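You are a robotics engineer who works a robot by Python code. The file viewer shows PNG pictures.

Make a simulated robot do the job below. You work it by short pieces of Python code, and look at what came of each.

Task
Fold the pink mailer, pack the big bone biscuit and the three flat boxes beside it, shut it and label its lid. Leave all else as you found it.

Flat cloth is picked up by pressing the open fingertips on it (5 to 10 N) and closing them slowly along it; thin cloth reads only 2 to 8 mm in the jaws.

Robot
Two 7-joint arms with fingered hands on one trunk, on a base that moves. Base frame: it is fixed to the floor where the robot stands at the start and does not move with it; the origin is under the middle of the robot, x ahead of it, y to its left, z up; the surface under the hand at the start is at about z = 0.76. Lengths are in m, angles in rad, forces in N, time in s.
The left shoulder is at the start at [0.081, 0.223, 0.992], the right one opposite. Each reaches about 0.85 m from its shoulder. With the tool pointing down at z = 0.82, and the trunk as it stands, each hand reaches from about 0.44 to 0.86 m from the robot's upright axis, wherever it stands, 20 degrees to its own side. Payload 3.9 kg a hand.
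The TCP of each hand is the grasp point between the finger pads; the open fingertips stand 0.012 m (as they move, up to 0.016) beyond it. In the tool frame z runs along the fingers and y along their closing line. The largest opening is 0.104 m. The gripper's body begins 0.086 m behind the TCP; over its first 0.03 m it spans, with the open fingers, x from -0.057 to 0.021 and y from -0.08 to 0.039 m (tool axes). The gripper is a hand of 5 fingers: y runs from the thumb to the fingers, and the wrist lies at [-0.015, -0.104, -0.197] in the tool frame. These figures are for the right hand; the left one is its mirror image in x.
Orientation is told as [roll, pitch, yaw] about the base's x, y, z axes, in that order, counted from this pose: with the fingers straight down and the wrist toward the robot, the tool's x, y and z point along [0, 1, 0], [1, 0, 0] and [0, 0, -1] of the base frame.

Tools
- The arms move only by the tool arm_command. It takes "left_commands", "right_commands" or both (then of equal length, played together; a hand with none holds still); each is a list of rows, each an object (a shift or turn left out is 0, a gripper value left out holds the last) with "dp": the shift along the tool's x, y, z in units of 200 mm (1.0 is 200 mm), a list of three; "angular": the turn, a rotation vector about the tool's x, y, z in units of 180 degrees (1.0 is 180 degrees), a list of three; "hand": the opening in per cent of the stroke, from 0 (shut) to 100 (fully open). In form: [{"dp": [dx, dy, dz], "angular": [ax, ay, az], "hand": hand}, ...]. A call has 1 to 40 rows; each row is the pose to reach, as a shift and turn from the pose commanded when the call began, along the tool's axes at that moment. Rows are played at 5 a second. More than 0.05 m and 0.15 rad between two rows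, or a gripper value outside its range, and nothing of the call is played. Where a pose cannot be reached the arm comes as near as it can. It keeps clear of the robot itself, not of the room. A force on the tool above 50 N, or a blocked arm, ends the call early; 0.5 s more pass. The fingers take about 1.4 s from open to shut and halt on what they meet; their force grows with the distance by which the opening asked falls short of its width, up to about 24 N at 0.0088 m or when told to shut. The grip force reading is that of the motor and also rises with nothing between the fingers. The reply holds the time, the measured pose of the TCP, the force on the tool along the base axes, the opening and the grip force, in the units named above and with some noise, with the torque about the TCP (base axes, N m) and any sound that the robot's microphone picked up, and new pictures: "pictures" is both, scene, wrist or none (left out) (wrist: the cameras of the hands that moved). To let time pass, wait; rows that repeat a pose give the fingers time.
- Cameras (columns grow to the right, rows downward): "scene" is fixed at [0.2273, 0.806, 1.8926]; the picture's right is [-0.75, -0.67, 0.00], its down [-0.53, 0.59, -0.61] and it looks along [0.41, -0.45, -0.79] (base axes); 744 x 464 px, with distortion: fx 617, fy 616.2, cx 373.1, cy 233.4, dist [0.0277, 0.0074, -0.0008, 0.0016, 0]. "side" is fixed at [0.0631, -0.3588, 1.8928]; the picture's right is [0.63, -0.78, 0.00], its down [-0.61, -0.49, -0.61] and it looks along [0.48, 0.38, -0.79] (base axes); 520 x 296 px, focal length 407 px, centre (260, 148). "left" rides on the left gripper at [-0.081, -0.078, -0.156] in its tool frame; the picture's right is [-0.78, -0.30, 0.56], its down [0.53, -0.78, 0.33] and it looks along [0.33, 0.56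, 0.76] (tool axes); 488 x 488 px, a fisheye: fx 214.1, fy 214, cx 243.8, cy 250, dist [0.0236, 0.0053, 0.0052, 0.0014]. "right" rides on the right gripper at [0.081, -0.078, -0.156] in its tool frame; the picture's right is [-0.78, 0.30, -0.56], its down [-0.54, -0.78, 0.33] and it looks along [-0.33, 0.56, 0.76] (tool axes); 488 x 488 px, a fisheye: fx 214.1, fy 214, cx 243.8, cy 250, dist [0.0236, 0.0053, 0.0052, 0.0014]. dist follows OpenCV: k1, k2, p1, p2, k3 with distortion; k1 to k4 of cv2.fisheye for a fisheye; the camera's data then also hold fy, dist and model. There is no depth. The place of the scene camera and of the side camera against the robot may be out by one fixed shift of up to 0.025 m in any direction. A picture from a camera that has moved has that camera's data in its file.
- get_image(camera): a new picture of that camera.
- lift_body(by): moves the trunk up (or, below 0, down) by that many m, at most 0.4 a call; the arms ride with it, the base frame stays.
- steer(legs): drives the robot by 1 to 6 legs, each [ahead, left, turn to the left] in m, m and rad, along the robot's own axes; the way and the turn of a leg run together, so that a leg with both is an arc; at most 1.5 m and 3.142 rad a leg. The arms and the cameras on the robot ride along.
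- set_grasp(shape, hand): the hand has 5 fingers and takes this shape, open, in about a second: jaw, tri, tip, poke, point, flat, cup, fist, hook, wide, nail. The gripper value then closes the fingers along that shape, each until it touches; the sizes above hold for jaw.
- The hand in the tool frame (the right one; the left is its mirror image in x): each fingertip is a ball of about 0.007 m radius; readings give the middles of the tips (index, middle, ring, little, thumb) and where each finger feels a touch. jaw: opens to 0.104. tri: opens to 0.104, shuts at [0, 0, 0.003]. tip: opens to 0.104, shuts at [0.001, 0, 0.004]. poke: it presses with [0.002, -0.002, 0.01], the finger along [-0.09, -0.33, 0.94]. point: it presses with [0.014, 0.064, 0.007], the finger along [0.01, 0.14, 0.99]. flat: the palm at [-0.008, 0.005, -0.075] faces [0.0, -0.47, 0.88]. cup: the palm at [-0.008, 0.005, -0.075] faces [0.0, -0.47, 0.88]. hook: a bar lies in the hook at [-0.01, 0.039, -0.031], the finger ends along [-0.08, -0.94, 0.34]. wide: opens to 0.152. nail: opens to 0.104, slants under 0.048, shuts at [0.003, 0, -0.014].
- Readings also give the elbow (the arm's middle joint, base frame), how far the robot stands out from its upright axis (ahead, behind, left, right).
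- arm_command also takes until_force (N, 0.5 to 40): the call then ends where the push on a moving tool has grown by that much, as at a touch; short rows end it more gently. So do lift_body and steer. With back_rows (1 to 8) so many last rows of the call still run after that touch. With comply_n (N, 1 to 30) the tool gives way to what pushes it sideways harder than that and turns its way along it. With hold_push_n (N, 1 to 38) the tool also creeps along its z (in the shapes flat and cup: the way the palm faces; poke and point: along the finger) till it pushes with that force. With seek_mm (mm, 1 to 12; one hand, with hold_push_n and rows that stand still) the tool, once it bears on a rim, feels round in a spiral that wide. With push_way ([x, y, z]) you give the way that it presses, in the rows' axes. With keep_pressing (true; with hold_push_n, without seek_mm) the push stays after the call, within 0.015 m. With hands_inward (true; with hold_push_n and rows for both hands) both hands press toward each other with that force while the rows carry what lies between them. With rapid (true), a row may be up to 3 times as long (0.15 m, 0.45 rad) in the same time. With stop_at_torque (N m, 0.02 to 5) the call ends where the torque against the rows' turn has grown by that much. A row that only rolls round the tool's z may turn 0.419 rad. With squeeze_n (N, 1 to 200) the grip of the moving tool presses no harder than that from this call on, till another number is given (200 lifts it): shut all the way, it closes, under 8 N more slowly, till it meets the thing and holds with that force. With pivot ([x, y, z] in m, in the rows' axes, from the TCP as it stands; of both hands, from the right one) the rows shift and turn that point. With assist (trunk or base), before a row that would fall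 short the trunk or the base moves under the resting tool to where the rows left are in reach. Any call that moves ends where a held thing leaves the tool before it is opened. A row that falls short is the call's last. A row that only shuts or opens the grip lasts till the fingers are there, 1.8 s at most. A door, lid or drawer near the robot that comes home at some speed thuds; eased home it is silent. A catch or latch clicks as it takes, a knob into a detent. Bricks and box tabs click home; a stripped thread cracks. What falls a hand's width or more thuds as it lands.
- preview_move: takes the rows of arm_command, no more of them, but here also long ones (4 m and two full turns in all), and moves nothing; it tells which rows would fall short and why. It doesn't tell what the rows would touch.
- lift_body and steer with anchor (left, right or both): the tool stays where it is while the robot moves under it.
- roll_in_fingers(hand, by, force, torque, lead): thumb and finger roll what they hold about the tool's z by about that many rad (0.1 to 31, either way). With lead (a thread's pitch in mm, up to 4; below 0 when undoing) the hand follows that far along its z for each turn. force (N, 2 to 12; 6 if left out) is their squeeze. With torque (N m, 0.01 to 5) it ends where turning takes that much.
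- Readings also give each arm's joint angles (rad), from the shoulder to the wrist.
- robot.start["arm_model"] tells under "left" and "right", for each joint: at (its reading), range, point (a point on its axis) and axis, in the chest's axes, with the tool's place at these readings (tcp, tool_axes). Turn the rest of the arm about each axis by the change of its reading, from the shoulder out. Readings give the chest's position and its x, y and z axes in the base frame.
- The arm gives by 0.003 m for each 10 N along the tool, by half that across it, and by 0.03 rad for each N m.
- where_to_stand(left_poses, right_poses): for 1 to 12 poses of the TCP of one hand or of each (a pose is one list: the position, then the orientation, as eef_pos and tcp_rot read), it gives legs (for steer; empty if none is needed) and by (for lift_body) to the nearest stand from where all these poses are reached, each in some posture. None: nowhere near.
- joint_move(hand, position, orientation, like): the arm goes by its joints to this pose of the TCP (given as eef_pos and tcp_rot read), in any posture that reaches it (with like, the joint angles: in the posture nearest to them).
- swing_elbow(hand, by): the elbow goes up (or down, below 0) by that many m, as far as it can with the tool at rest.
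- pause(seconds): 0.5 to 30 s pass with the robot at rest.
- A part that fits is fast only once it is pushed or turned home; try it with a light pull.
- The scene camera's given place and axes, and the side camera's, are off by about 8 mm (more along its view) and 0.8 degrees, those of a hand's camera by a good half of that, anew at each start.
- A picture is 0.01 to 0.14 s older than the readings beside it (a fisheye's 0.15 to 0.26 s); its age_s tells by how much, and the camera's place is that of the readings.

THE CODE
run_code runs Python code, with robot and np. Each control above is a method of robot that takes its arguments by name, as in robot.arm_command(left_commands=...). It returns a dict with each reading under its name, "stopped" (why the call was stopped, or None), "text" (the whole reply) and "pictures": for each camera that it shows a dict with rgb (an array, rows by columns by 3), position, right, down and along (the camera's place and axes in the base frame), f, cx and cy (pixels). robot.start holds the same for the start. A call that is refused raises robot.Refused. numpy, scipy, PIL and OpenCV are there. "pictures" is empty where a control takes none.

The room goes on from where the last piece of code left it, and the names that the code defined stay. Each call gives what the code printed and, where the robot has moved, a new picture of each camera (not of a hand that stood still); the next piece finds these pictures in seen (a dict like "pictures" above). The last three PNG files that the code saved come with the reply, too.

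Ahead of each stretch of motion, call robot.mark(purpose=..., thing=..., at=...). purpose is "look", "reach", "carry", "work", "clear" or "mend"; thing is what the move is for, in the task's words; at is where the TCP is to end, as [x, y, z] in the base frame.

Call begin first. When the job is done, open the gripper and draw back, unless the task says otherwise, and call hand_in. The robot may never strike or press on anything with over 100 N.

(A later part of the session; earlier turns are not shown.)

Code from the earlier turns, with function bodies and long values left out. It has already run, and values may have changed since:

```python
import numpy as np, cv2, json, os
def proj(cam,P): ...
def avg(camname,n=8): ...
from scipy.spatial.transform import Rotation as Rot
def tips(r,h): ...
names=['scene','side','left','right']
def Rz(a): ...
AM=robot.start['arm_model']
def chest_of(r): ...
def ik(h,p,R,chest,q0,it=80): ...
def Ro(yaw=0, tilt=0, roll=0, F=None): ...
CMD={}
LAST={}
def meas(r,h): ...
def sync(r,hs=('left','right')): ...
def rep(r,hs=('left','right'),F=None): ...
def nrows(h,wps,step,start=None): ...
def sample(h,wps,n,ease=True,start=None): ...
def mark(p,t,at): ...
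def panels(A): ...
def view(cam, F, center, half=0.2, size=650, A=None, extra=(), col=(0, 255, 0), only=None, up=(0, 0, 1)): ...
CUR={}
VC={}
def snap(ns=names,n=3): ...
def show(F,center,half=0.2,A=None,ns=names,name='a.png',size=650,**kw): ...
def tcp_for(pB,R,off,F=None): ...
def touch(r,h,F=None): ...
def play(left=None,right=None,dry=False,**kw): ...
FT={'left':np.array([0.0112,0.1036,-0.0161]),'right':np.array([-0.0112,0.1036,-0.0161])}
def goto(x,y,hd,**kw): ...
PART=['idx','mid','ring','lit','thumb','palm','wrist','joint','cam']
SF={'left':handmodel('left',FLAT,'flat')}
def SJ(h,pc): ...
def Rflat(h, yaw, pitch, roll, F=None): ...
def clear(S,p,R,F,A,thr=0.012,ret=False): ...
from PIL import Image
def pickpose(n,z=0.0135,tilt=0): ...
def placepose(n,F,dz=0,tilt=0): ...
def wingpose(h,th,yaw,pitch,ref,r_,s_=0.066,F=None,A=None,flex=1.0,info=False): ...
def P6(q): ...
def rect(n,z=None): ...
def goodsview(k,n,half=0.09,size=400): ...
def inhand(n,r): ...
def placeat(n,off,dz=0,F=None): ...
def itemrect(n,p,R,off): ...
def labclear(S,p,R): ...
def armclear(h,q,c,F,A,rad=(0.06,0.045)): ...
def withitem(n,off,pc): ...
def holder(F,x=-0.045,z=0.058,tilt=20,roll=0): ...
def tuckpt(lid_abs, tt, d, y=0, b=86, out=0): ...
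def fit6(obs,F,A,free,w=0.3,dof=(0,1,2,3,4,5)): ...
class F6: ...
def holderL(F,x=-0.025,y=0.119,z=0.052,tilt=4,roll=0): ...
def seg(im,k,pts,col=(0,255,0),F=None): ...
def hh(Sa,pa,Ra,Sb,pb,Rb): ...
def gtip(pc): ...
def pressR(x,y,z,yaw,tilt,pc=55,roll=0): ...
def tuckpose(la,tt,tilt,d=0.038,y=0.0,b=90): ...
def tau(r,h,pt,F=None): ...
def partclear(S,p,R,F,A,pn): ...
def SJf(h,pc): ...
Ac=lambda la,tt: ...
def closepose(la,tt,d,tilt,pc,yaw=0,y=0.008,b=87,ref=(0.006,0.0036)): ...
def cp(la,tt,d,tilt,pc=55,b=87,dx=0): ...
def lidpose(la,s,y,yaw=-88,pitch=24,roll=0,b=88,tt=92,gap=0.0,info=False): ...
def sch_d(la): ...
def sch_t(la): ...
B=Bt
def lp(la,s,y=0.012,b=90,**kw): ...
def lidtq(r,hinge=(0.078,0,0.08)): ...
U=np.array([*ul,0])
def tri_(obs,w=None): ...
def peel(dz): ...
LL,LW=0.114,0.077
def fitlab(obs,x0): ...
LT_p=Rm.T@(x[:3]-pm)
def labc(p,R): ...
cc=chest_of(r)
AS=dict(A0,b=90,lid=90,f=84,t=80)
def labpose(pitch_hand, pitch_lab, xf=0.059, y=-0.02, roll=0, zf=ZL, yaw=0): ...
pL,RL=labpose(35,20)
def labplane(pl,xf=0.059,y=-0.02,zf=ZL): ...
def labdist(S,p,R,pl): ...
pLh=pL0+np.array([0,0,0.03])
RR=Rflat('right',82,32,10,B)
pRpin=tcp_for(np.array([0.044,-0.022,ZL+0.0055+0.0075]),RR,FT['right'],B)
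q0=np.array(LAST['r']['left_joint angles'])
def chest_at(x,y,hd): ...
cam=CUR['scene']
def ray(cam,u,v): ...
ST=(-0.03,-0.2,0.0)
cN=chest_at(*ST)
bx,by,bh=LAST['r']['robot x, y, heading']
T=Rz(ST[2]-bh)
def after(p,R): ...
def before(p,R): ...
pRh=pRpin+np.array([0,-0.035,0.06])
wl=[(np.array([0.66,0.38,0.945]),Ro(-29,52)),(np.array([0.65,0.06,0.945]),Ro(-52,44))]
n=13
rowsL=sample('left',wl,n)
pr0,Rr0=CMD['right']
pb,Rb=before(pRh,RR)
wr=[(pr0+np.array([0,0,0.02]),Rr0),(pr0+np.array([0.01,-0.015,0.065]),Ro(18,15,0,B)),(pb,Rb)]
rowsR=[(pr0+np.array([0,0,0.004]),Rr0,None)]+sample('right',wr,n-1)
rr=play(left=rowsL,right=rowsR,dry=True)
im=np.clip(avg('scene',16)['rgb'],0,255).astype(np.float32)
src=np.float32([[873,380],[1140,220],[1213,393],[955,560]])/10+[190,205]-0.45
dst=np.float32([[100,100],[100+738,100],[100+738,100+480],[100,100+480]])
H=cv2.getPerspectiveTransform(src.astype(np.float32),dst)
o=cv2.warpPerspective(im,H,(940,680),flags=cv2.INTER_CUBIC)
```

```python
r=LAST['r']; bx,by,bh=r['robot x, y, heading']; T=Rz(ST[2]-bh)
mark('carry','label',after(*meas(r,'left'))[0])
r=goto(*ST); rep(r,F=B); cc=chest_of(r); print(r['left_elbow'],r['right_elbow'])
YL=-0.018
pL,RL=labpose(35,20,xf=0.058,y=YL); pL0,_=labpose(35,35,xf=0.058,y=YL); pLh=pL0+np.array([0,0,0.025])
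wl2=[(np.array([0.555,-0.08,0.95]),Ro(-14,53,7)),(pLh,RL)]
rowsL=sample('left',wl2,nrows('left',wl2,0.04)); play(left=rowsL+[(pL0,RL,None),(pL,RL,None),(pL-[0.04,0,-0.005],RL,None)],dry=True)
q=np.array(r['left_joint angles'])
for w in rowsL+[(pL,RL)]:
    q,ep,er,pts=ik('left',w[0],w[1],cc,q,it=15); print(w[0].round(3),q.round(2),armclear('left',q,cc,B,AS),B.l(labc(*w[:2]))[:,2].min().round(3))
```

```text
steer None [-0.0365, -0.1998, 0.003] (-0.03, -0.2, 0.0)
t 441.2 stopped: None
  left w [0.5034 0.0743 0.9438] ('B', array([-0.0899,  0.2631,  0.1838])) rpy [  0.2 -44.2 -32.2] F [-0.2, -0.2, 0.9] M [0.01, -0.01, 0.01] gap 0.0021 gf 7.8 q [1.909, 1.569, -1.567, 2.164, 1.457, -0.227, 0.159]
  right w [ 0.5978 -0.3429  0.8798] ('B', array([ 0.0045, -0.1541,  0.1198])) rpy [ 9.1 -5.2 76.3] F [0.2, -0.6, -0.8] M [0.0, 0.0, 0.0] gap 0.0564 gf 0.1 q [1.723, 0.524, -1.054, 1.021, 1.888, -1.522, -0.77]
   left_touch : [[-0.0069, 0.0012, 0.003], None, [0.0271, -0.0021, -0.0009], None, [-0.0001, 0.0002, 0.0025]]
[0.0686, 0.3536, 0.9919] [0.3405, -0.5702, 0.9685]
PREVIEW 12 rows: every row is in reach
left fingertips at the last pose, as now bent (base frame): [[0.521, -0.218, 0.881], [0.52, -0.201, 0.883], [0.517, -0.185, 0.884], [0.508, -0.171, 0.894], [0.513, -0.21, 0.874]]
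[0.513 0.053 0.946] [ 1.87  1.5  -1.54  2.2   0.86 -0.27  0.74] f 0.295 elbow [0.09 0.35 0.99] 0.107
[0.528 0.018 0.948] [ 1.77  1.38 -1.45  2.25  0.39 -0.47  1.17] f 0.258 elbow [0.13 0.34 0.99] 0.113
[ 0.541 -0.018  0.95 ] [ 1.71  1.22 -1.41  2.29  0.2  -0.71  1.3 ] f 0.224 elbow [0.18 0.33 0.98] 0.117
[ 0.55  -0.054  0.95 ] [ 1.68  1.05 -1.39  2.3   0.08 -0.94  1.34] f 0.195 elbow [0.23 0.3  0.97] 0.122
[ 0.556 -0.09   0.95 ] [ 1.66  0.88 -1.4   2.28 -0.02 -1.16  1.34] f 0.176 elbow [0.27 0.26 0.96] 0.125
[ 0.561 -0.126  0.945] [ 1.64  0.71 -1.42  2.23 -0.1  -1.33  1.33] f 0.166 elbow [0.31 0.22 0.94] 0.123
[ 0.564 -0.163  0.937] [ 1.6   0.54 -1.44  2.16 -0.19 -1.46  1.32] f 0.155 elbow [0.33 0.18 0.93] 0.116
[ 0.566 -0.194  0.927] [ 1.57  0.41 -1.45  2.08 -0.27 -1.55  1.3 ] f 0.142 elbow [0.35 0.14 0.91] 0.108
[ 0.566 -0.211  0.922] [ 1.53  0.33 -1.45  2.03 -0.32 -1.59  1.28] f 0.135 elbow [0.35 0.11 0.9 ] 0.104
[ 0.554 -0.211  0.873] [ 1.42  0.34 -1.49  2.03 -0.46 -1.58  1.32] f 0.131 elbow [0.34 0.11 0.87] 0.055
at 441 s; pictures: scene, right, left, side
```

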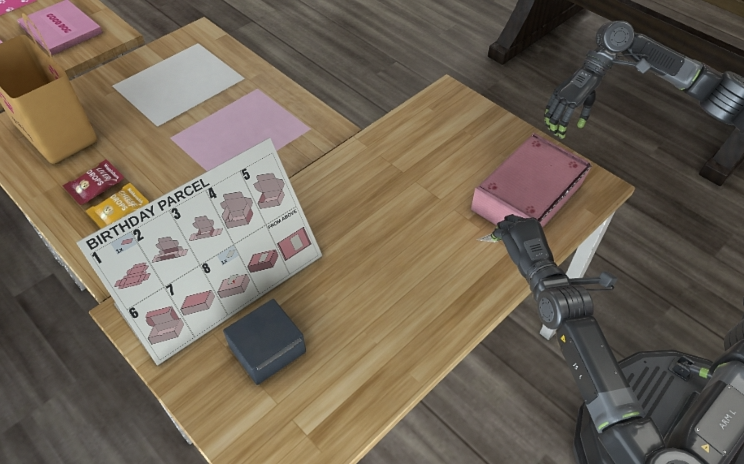

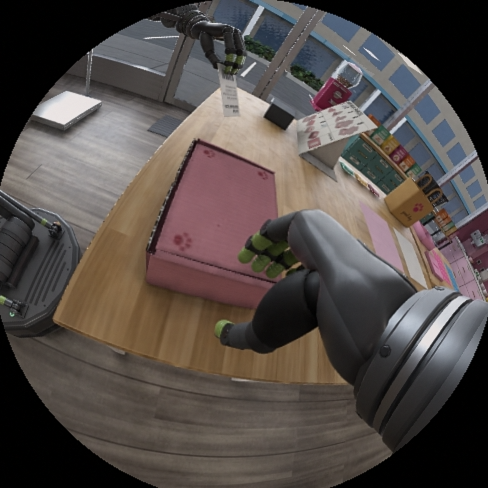

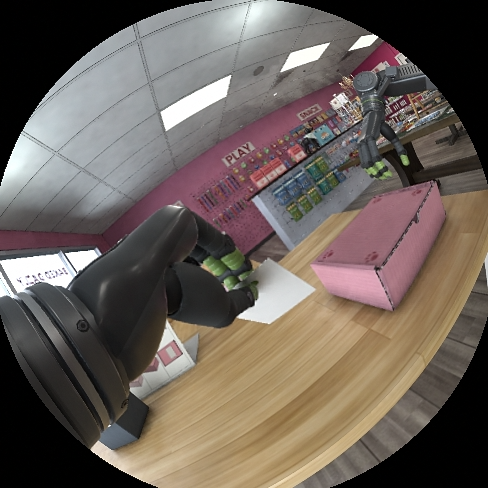

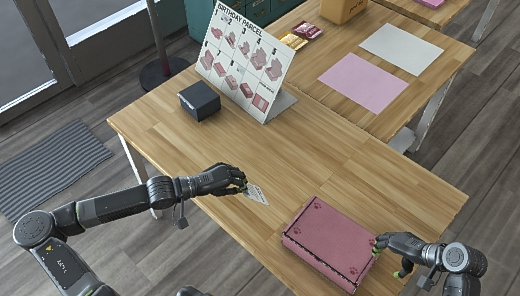

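```python
mark('reach','label',CMD['right'][0])
r=robot.set_grasp(shape='flat',hand='right'); LAST['r']=r
pLh=pL0+np.array([0,0,0.018])
wl2=[(np.array([0.555,-0.08,0.95]),Ro(-14,53,7)),(pLh,RL)]
rowsL=sample('left',wl2,nrows('left',wl2,0.04))
print(hh(SJ('left',0),pLh,RL,SF['right'],*CMD['right']))
mark('carry','label',pLh)
r=play(left=rowsL,F=B); print(r['left_elbow'], B.l(tips(r,'right')).round(3))
snap()
def showlab(center=(0.0,-0.02,0.1),half=0.11,poly=None):
    ims=[]
    for k in names:
        im,VC[k]=view(CUR[k],B,center,half,650); im=np.ascontiguousarray((np.clip((im/255.)**0.85,0,1)*255).astype(np.uint8))
        for P_,col in (poly or []): cv2.polylines(im,[np.round(proj(VC[k],P_)*16).astype(np.int32)],True,col,1,cv2.LINE_AA,4)
        ims.append(im)
    Image.fromarray(np.vstack([np.hstack(ims[:2]),np.hstack(ims[2:])])).save('a.png')
TG=np.array([B.w((x,YL+y,0.080)) for x,y in ((-0.056,0.0385),(-0.056,-0.0385),(0.058,-0.0385),(0.058,0.0385))])
LIDP=np.array([B.w(p) for p in panels(dict(AS,lid=91))['lid']])
showlab(poly=[(labc(*meas(r,'left')),(0,255,0)),(TG,(255,255,0)),(LIDP,(0,255,255))])
```

```text
idx-idx +36
t 445.4 stopped: None
  left w [ 0.5669 -0.2087  0.9149] ('B', array([-0.0264, -0.0199,  0.1549])) rpy [ 15.6 -56.8 -15.9] F [0.8, -1.5, 0.2] M [0.02, 0.01, 0.05] gap 0.0011 gf 8.0 q [1.538, 0.346, -1.466, 2.046, -0.332, -1.595, 1.293]
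  right w [ 0.5984 -0.3442  0.8804] ('B', array([ 0.0051, -0.1554,  0.1204])) rpy [ 9.1 -5.2 76.3] F [0.6, 0.3, 0.7] M [0.02, -0.03, 0.01] gap 0.0005 gf 0.1 q [1.723, 0.527, -1.052, 1.028, 1.89, -1.522, -0.764]
   left_touch : [[-0.0075, -0.0009, 0.0029], None, [0.0274, -0.002, 0.0004], None, [0.0005, -0.0013, 0.0024]]
   left joints allow a turn about the tool's z of : [4.014, -1.396]
[0.351, 0.116, 0.9003] [[ 0.021 -0.062  0.155]
 [ 0.043 -0.056  0.148]
 [ 0.062 -0.07   0.148]
 [ 0.081 -0.097  0.155]
 [-0.014 -0.099  0.178]]
at 445 s; pictures: scene, right, left, side, a.png
```

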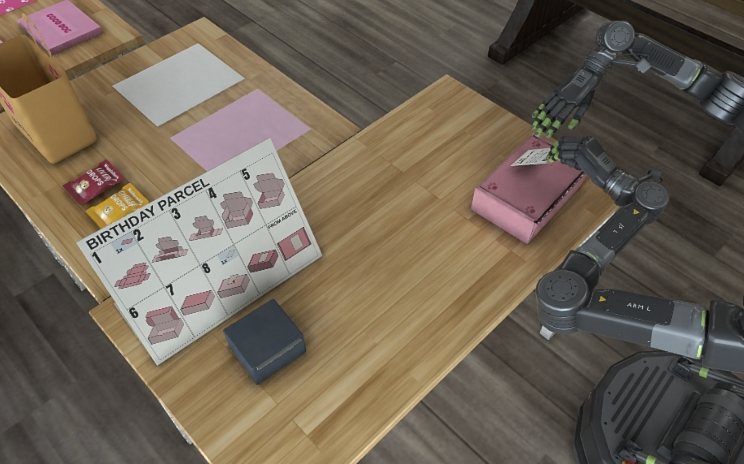

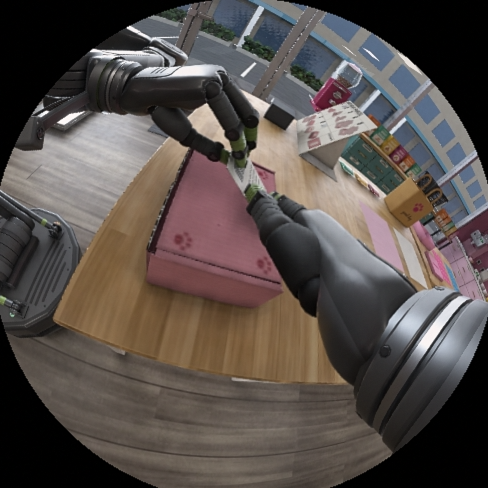

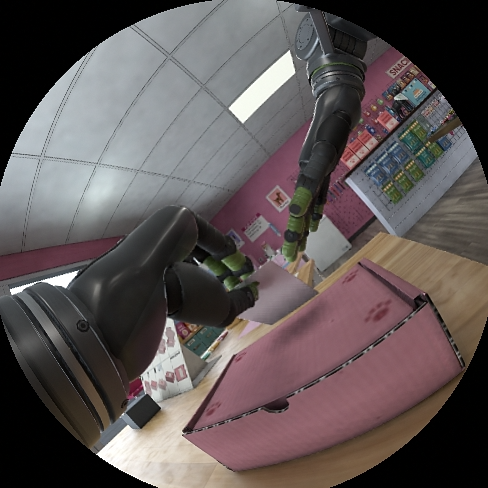

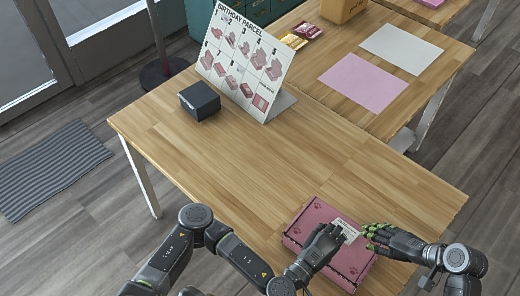

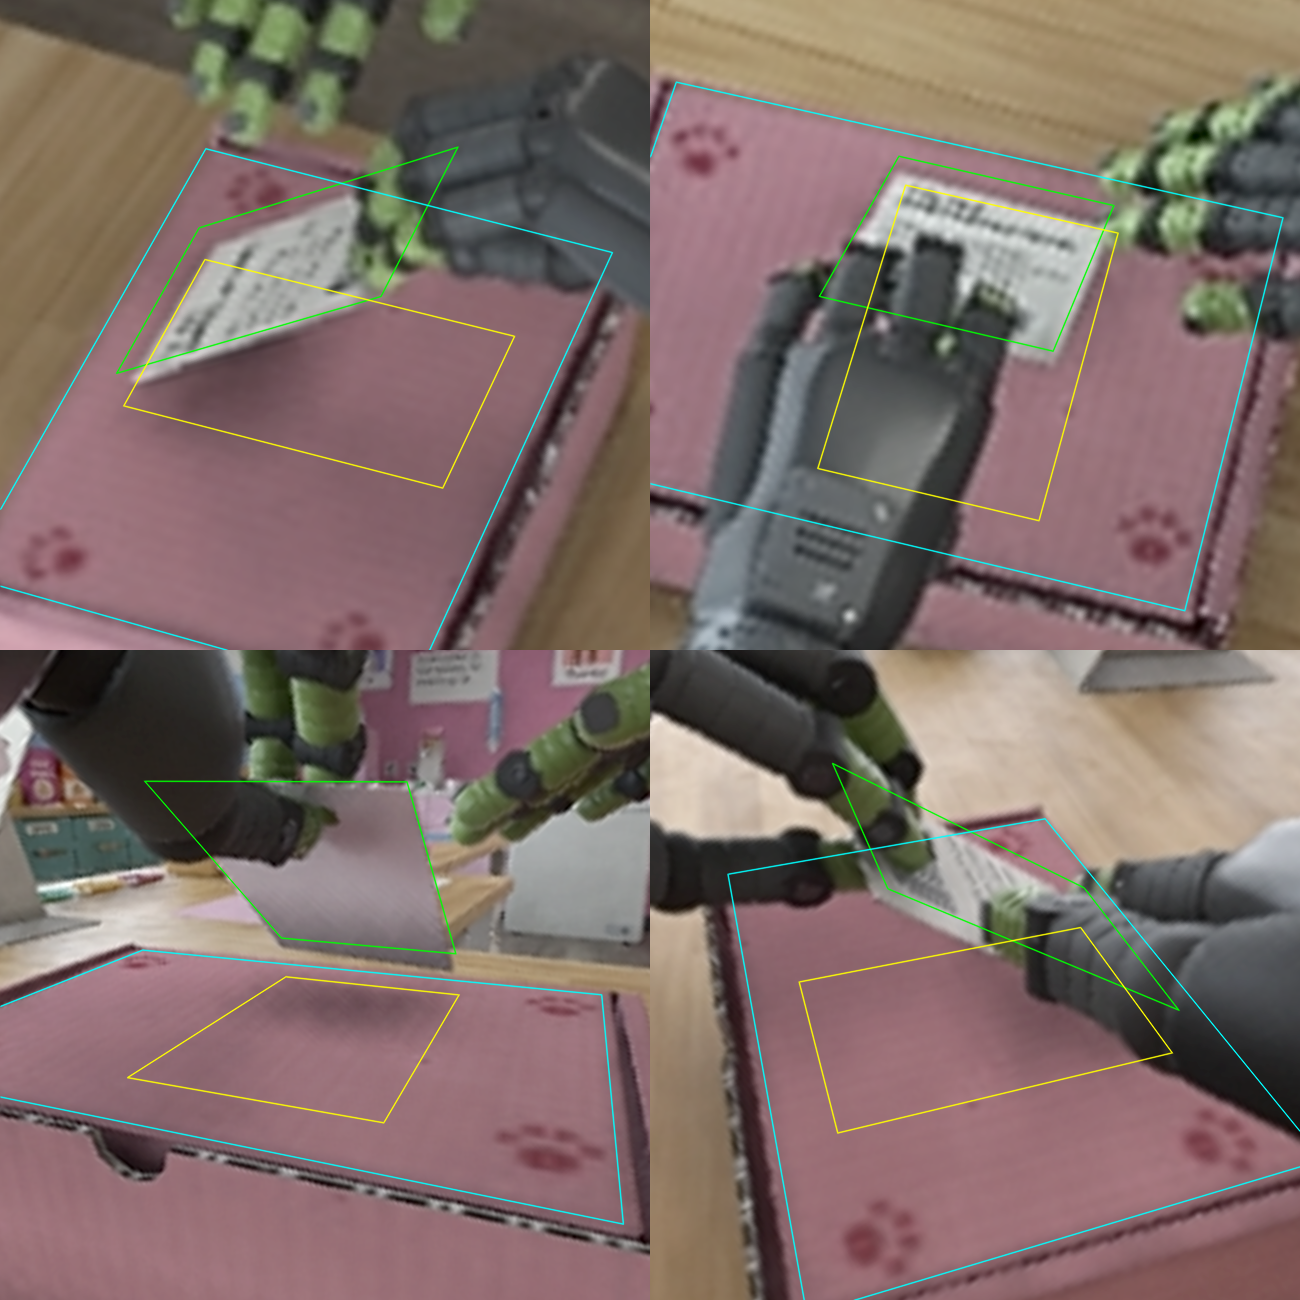

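```python
obs=[(VC['scene'],'FL',(130,383),1),(VC['scene'],'FR',(213,246),1),(VC['side'],'FL',(243,177),0.8),(VC['side'],'FR',(460,226),0.8),(VC['side'],'NR',(403,366),0.8),
     (VC['left'],'NR',(411,135),1),(VC['left'],'FR',(451,321),1),(VC['left'],'FL',(276,295),1),(VC['right'],'NR',(220,243),0.5)]
pm,Rm=meas(LAST['r'],'left')
x=fitlab(obs,np.r_[pm-0.01*U,0,0.6,0]); print(B.l(x[:3]),np.degrees(x[3:]))
Rl=Rot.from_euler('xyz',x[3:]).as_matrix()
print(LT_p.round(4),(Rm.T@(x[:3]-pm)).round(4)); print(B.l(labc(pm,Rm)).round(4))
LT_p=Rm.T@(x[:3]-pm); LT_R=Rm.T@Rl; print(B.l(labc(pm,Rm)).round(4))
```

```text
res mm [ 0.5 -0.   0.8 -0.8  0.1 -1.1 -0.7  0.5  0.4 -0.9 -0.5  0.6 -0.  -0.4 -0.4  0.5  0.8  0.7]
[-0.0372 -0.0174  0.1626] [ 3.1096 37.5805  1.3499]
[ 0.0047  0.0017 -0.0106] [ 0.0031  0.0003 -0.0131]
[[-0.0342  0.0226  0.1628]
 [-0.0344 -0.0544  0.1624]
 [ 0.0589 -0.0541  0.0969]
 [ 0.0591  0.0229  0.0973]]
[[-0.0369  0.0211  0.1642]
 [-0.0376 -0.0559  0.1609]
 [ 0.0527 -0.0537  0.0914]
 [ 0.0534  0.0232  0.0947]]
at 445 s; pictures: none, as the robot has not moved
```

```python
sync(LAST['r'])
PH=36
arc=[labpose(PH,a,xf=0.058,y=YL,zf=0.0805) for a in (36,32,28,24,21)]
RL=arc[0][1]
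rowsL=[(arc[0][0]+[0,0,0.006],RL,None)]+[(p,R,None) for p,R in arc]
for w in rowsL: print(B.l(w[0]).round(4),clear(SJ('left',0),w[0],w[1],B,AS,0.012))
RR=Rflat('right',82,32,12,B); pRpin=tcp_for(np.array([0.046,YL-0.002,0.0805+0.0046+0.0078]),RR,FT['right'],B)
rowsR=sample('right',[(CMD['right'][0]*0.6+pRpin*0.4+[0.003,0,0.012],RR),(pRpin+[0,0,0.014],RR)],len(rowsL))
rowsR=[rowsR[0]]+rowsR[1:]
def labdist2(S,p,R,pl):
    o,Rl=labplane(pl,0.058,YL,0.0805); Wl=(B.l(S[:,:3]@R.T+p)-o)@Rl
    d=np.sqrt(np.maximum(0,np.abs(Wl[:,0]-LL/2)-LL/2)**2+np.maximum(0,np.abs(Wl[:,1])-LW/2)**2+Wl[:,2]**2)-S[:,3]
    return {PART[k]:round(d[S[:,4]==k].min()*1000) for k in range(5)}
for w,v,a in zip(rowsL,rowsR,(39,36,32,28,24,21)): print(hh(SJ('left',0),w[0],w[1],SF['right'],v[0],v[1]),labdist2(SF['right'],v[0],v[1],a))
print(labdist2(SF['right'],pRpin,RR,21),hh(SJ('left',15),*arc[-1],SF['right'],pRpin,RR))
rr=play(left=rowsL,right=rowsR,dry=True)
if 'every row is in reach' in rr['text']:
    mark('carry','label',rowsL[-1][0])
    r=play(left=rowsL,right=rowsR,F=B,until_force=5)
    snap(); showlab(center=(0,-0.02,0.09),poly=[(TG,(255,255,0))])
```

```text
[-0.0232 -0.0207  0.1463] 
[-0.0232 -0.0207  0.1403] 
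[-0.0271 -0.0207  0.1346] 
[-0.0306 -0.0207  0.1286] 
[-0.0337 -0.0207  0.1225] 
[-0.0357 -0.0207  0.1177] lid:thumb+12
idx-idx +33 {'idx': 26, 'mid': 35, 'ring': 47, 'lit': 72, 'thumb': 37}
idx-idx +31 {'idx': 26, 'mid': 33, 'ring': 44, 'lit': 65, 'thumb': 32}
idx-thumb +31 {'idx': 24, 'mid': 29, 'ring': 39, 'lit': 57, 'thumb': 28}
idx-thumb +25 {'idx': 19, 'mid': 23, 'ring': 32, 'lit': 47, 'thumb': 24}
idx-thumb +21 {'idx': 15, 'mid': 17, 'ring': 24, 'lit': 38, 'thumb': 21}
idx-thumb +19 {'idx': 12, 'mid': 13, 'ring': 19, 'lit': 33, 'thumb': 20}
{'idx': -1, 'mid': 0, 'ring': 6, 'lit': 24, 'thumb': 7} idx-thumb +17
PREVIEW 6 rows: every row is in reach
left fingertips at the last pose, as now bent (base frame): [[0.563, -0.22, 0.879], [0.563, -0.202, 0.882], [0.56, -0.185, 0.883], [0.55, -0.171, 0.892], [0.556, -0.212, 0.873]]
right fingertips at the last pose, as now bent (base frame): [[0.616, -0.211, 0.875], [0.639, -0.206, 0.867], [0.657, -0.221, 0.866], [0.675, -0.249, 0.873], [0.581, -0.246, 0.898]]
t 449.0 stopped: None
  left w [ 0.5572 -0.2116  0.8782] ('B', array([-0.0361, -0.0228,  0.1182])) rpy [ 11.7 -59.  -12. ] F [0.2, 0.5, 0.9] M [0.02, 0.01, 0.01] gap 0.0 gf 8.0 q [1.452, 0.337, -1.534, 2.028, -0.476, -1.614, 1.386]
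  right w [ 0.5957 -0.3036  0.8396] ('B', array([ 0.0024, -0.1148,  0.0796])) rpy [10.1 -5.  75.1] F [0.1, -0.3, 0.1] M [0.01, 0.01, 0.0] gap 0.0005 gf 0.1 q [1.644, 0.482, -1.066, 1.084, 1.84, -1.421, -0.703]
   left_touch : [[-0.0067, 0.0005, 0.0045], [0.0104, -0.0006, 0.004], [0.0273, -0.0036, 0.0027], None, [0.0004, -0.0011, 0.0012]]
   left joints allow a turn about the tool's z of : [1.92, -1.571]
   right joints allow a turn about the tool's z of : [3.142, -0.698]
at 449 s; pictures: scene, right, left, side, a.png
```

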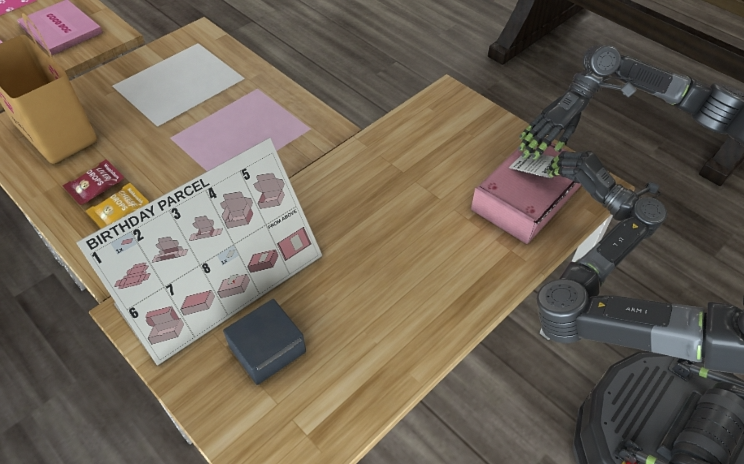

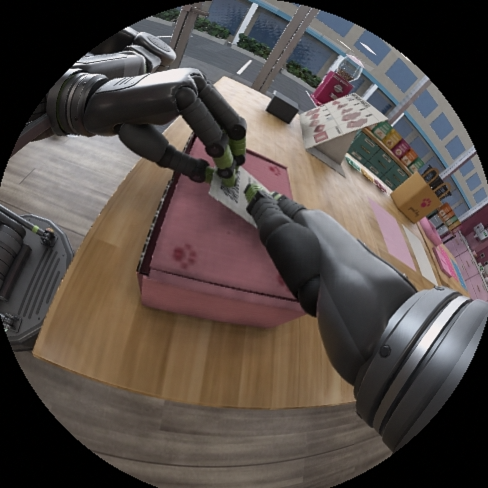

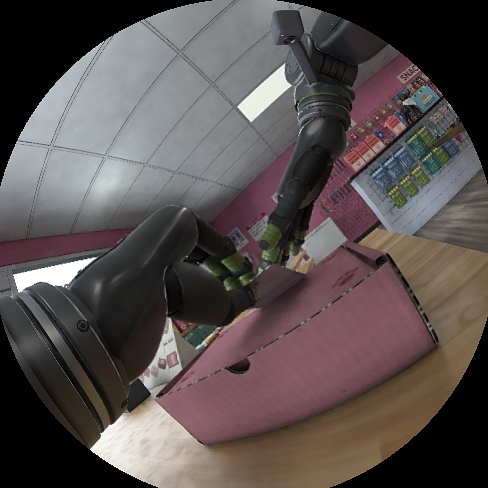

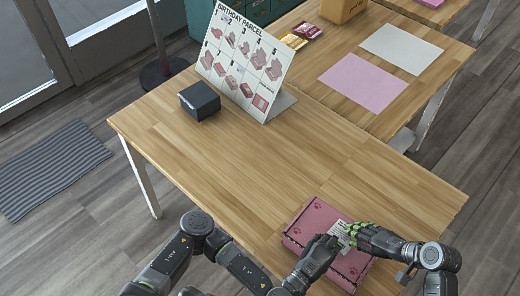

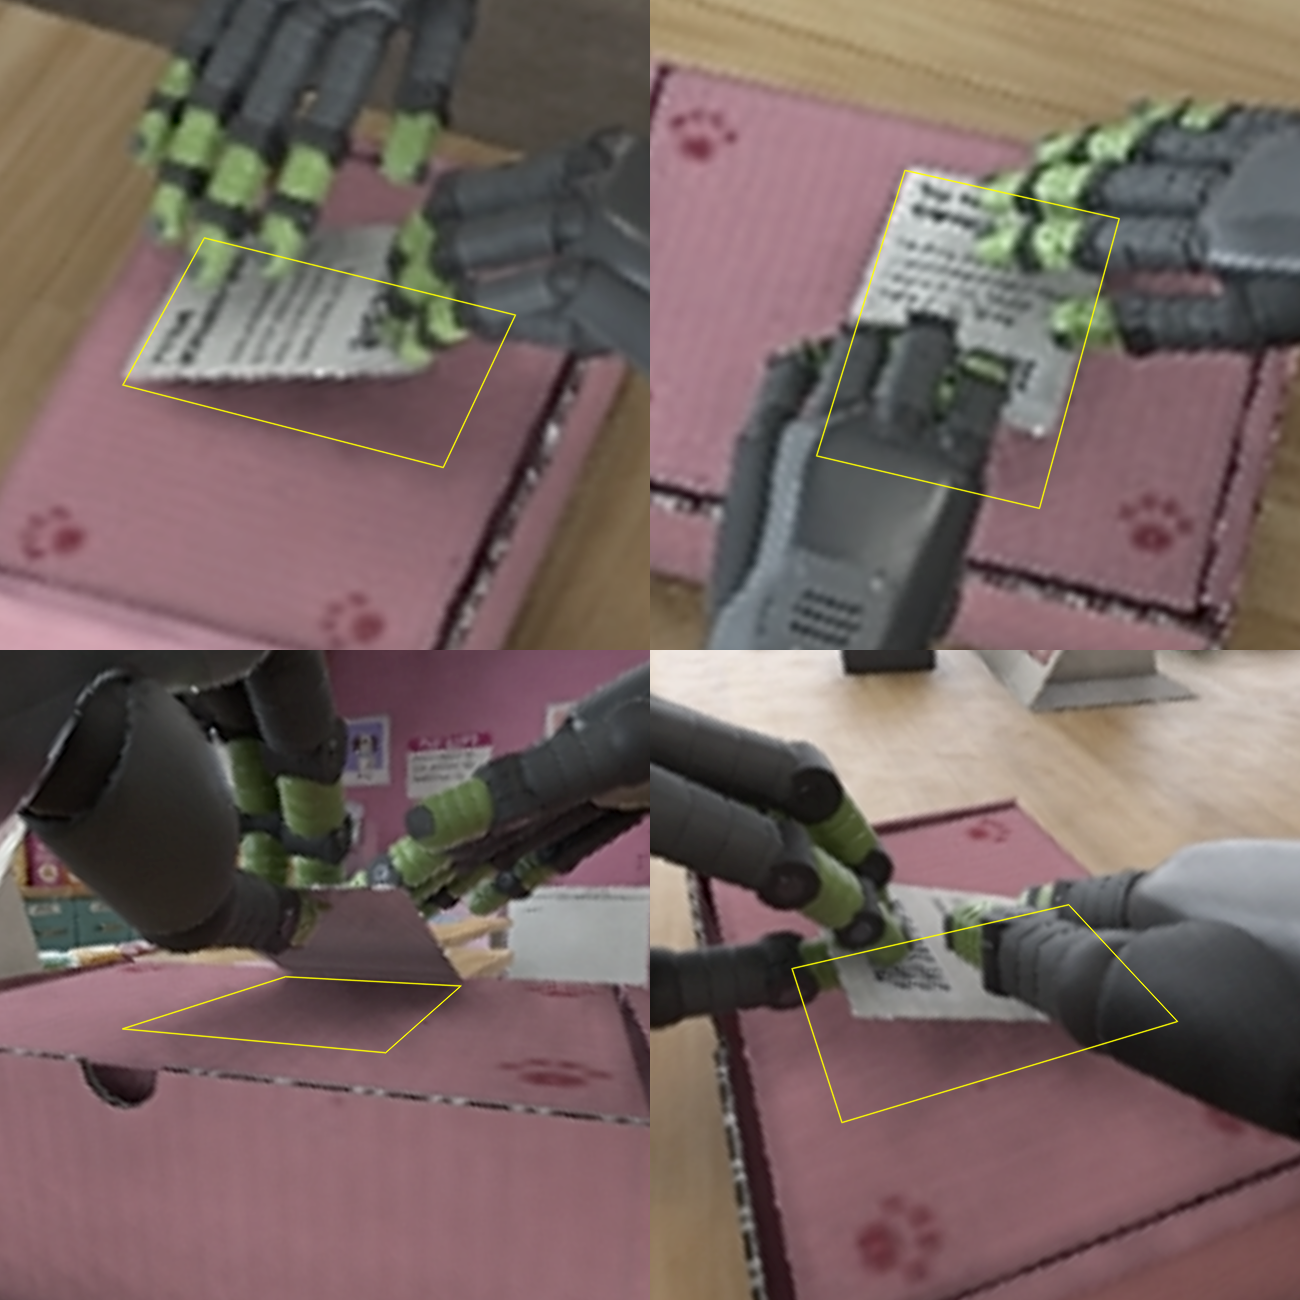

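```python
sync(LAST['r'],('right',))
arc2=[labpose(PH,a,xf=0.058,y=YL,zf=0.0805) for a in (19.5,18,17,17)]
rowsL=[(p,R,None) for p,R in arc2]
print([clear(SJ('left',pc),*arc2[-1],B,AS,0.02) for pc in (0,12)])
RR=Rflat('right',82,32,14,B); pRpin=tcp_for(np.array([0.047,YL-0.002,0.0805+0.0034+0.0078]),RR,FT['right'],B)
print(labdist2(SF['right'],pRpin,RR,17))
rowsR=[(pRpin+[0,0,z],RR,None) for z in (0.011,0.007,0.004,0.002)]
mark('work','label',pRpin)
r=play(left=rowsL,right=rowsR,F=B,until_force=4)
print(B.l(tips(r,'right')).round(4),touch(r,'right'),touch(r,'left'))
if not r['stopped']:
    p,R=CMD['right']
    r=play(right=[(p,R,None)]*5,F=B,hold_push_n=2,keep_pressing=True,push_way=[float(v) for v in R.T@np.array([0,0,-1.])])
    print(B.l(tips(r,'right')).round(4),touch(r,'right'),touch(r,'left'))
snap(); showlab(center=(0,-0.02,0.09),poly=[(TG,(255,255,0))])
```

```text
['f:thumb+10 lid:thumb+5 t:thumb+7', 'f:thumb+7 lid:thumb+2 t:thumb+4']
{'idx': 2, 'mid': 0, 'ring': 5, 'lit': 23, 'thumb': 13}
t 450.4 stopped: None
  left w [ 0.5554 -0.2098  0.8708] ('B', array([-0.0379, -0.021 ,  0.1108])) rpy [ 11.7 -59.  -12. ] F [0.1, 0.5, 1.8] M [-0.02, -0.04, 0.0] gap 0.0 gf 8.4 q [1.438, 0.344, -1.541, 2.03, -0.494, -1.611, 1.393]
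  right w [ 0.5983 -0.3042  0.8275] ('B', array([ 0.005 , -0.1154,  0.0675])) rpy [12.  -4.8 73. ] F [-0.4, 0.4, 0.6] M [-0.02, 0.0, 0.0] gap 0.0005 gf 0.1 q [1.627, 0.476, -1.068, 1.061, 1.836, -1.414, -0.684]
   left_touch : [[-0.0059, 0.0017, 0.0045], [0.0108, -0.001, 0.0034], [0.0254, -0.0032, 0.0017], None, [0.0001, -0.0004, 0.0002]]
   left joints allow a turn about the tool's z of : [2.094, -1.571]
   right joints allow a turn about the tool's z of : [2.967, -0.524]
[[ 0.0276 -0.0231  0.1019]
 [ 0.0498 -0.0186  0.0931]
 [ 0.0677 -0.0335  0.0922]
 [ 0.0852 -0.0617  0.0985]
 [-0.0082 -0.058   0.1262]] None [[-0.0334, -0.0269, 0.1094], [-0.0351, -0.0101, 0.1094], [-0.0372, 0.0046, 0.1099], None, [-0.038, -0.0209, 0.1104]]
t 451.9 stopped: None
  left w [ 0.5553 -0.2098  0.8709] ('B', array([-0.038 , -0.021 ,  0.1109])) rpy [ 11.7 -59.  -12. ] F [-0.8, -0.4, 0.6] M [0.01, -0.02, -0.03] gap 0.0 gf 8.6 q [1.438, 0.344, -1.541, 2.03, -0.494, -1.611, 1.393]
  right w [ 0.5994 -0.305   0.8237] ('B', array([ 0.0061, -0.1162,  0.0637])) rpy [12.  -4.8 73. ] F [-0.2, -0.2, -0.1] M [0.06, -0.02, 0.0] gap 0.0005 gf 0.0 q [1.62, 0.476, -1.066, 1.061, 1.834, -1.407, -0.691]
   left_mean force : [-0.25, -0.21, 0.22]
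   left_touch : [[-0.0058, 0.0017, 0.006], [0.0107, -0.0009, 0.0046], [0.0255, -0.0035, 0.0019], None, [0.0004, -0.0012, 0.0009]]
   right_mean force : [0.16, 0.06, 0.26]
   right_still pressing with : 2
   right_touch : [None, [-0.0095, 0.1063, -0.0156], None, None, None]
   right joints allow a turn about the tool's z of : [2.967, -0.524]
[[ 0.0287 -0.0239  0.0982]
 [ 0.0515 -0.0192  0.0916]
 [ 0.0688 -0.0343  0.0885]
 [ 0.0863 -0.0626  0.0948]
 [-0.0071 -0.0589  0.1225]] [None, [0.0487, -0.0196, 0.0859], None, None, None] [[-0.0322, -0.0268, 0.1087], [-0.0342, -0.0102, 0.1089], [-0.0373, 0.0048, 0.1096], None, [-0.0378, -0.0205, 0.1095]]
at 452 s; pictures: scene, right, left, side, a.png
```

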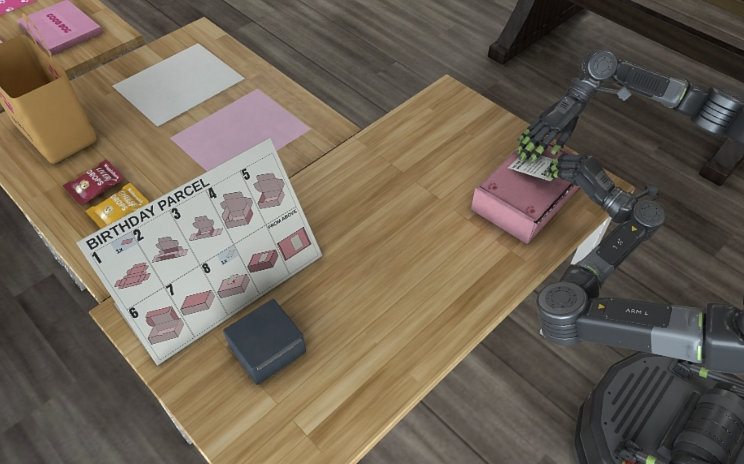

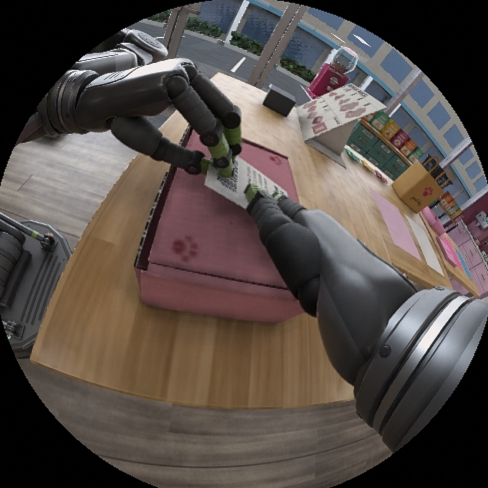

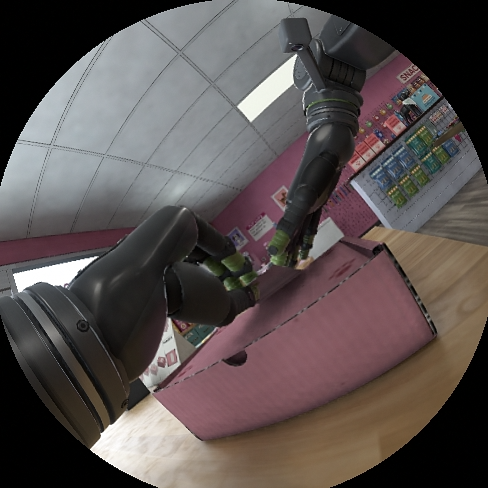

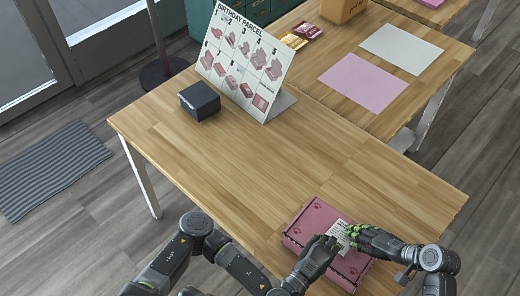

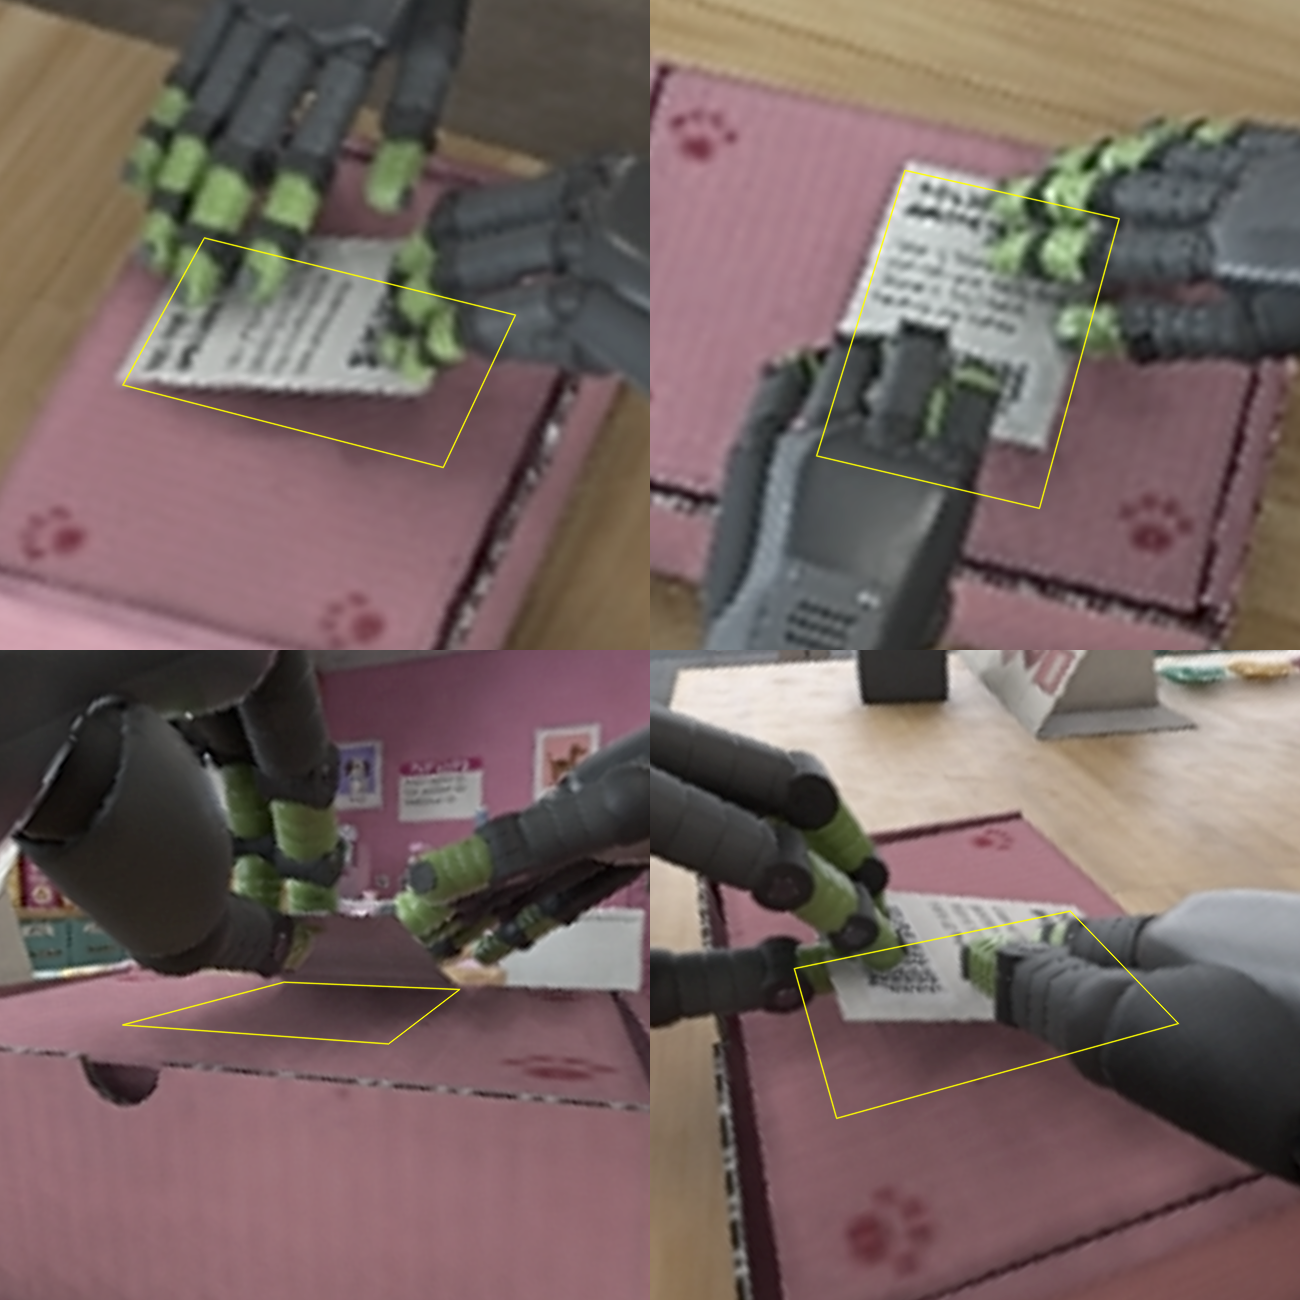

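```python
p,R=CMD['left']
offs=[(0,0,0.0005),(0,0,0.001),(-0.001,0,0.002),(-0.008,0,0.003),(-0.018,0,0.003),(-0.030,0,0.004),(-0.042,0,0.007),(-0.050,0,0.012)]
hs=[None,6,12,12,12,12,12,12]
rows=[(p+np.array(o),R,h) for o,h in zip(offs,hs)]
mark('clear','label',rows[-1][0])
r=play(left=rows,F=B)
print(B.l(tips(r,'right')).round(4),touch(r,'right'),touch(r,'left'))
snap(); showlab(center=(0,-0.02,0.09),poly=[(TG,(255,255,0))])
```

```text
t 454.6 stopped: None
  left w [ 0.5056 -0.2103  0.8813] ('B', array([-0.0877, -0.0215,  0.1213])) rpy [ 11.7 -59.  -12. ] F [0.1, 0.7, 0.3] M [0.01, -0.02, 0.0] gap 0.0135 gf 0.0 q [1.424, 0.319, -1.552, 2.185, -0.522, -1.77, 1.311]
  right w [ 0.597  -0.304   0.8211] ('B', array([ 0.0037, -0.1152,  0.0611])) rpy [12.  -4.8 73. ] F [0.2, -0.5, 0.3] M [0.05, -0.05, 0.02] gap 0.0005 gf 0.0 q [1.616, 0.476, -1.066, 1.061, 1.833, -1.407, -0.695]
   right_still pressing with : 2
   right_touch : [None, [-0.0114, 0.1064, -0.0128], None, None, None]
   left joints allow a turn about the tool's z of : [3.84, -1.396]
[[ 0.0263 -0.0229  0.0956]
 [ 0.047  -0.0193  0.0861]
 [ 0.0664 -0.0333  0.0859]
 [ 0.0839 -0.0616  0.0922]
 [-0.0095 -0.0579  0.1199]] [None, [0.0476, -0.0187, 0.0801], None, None, None] None
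at 455 s; pictures: scene, left, side, a.png
```

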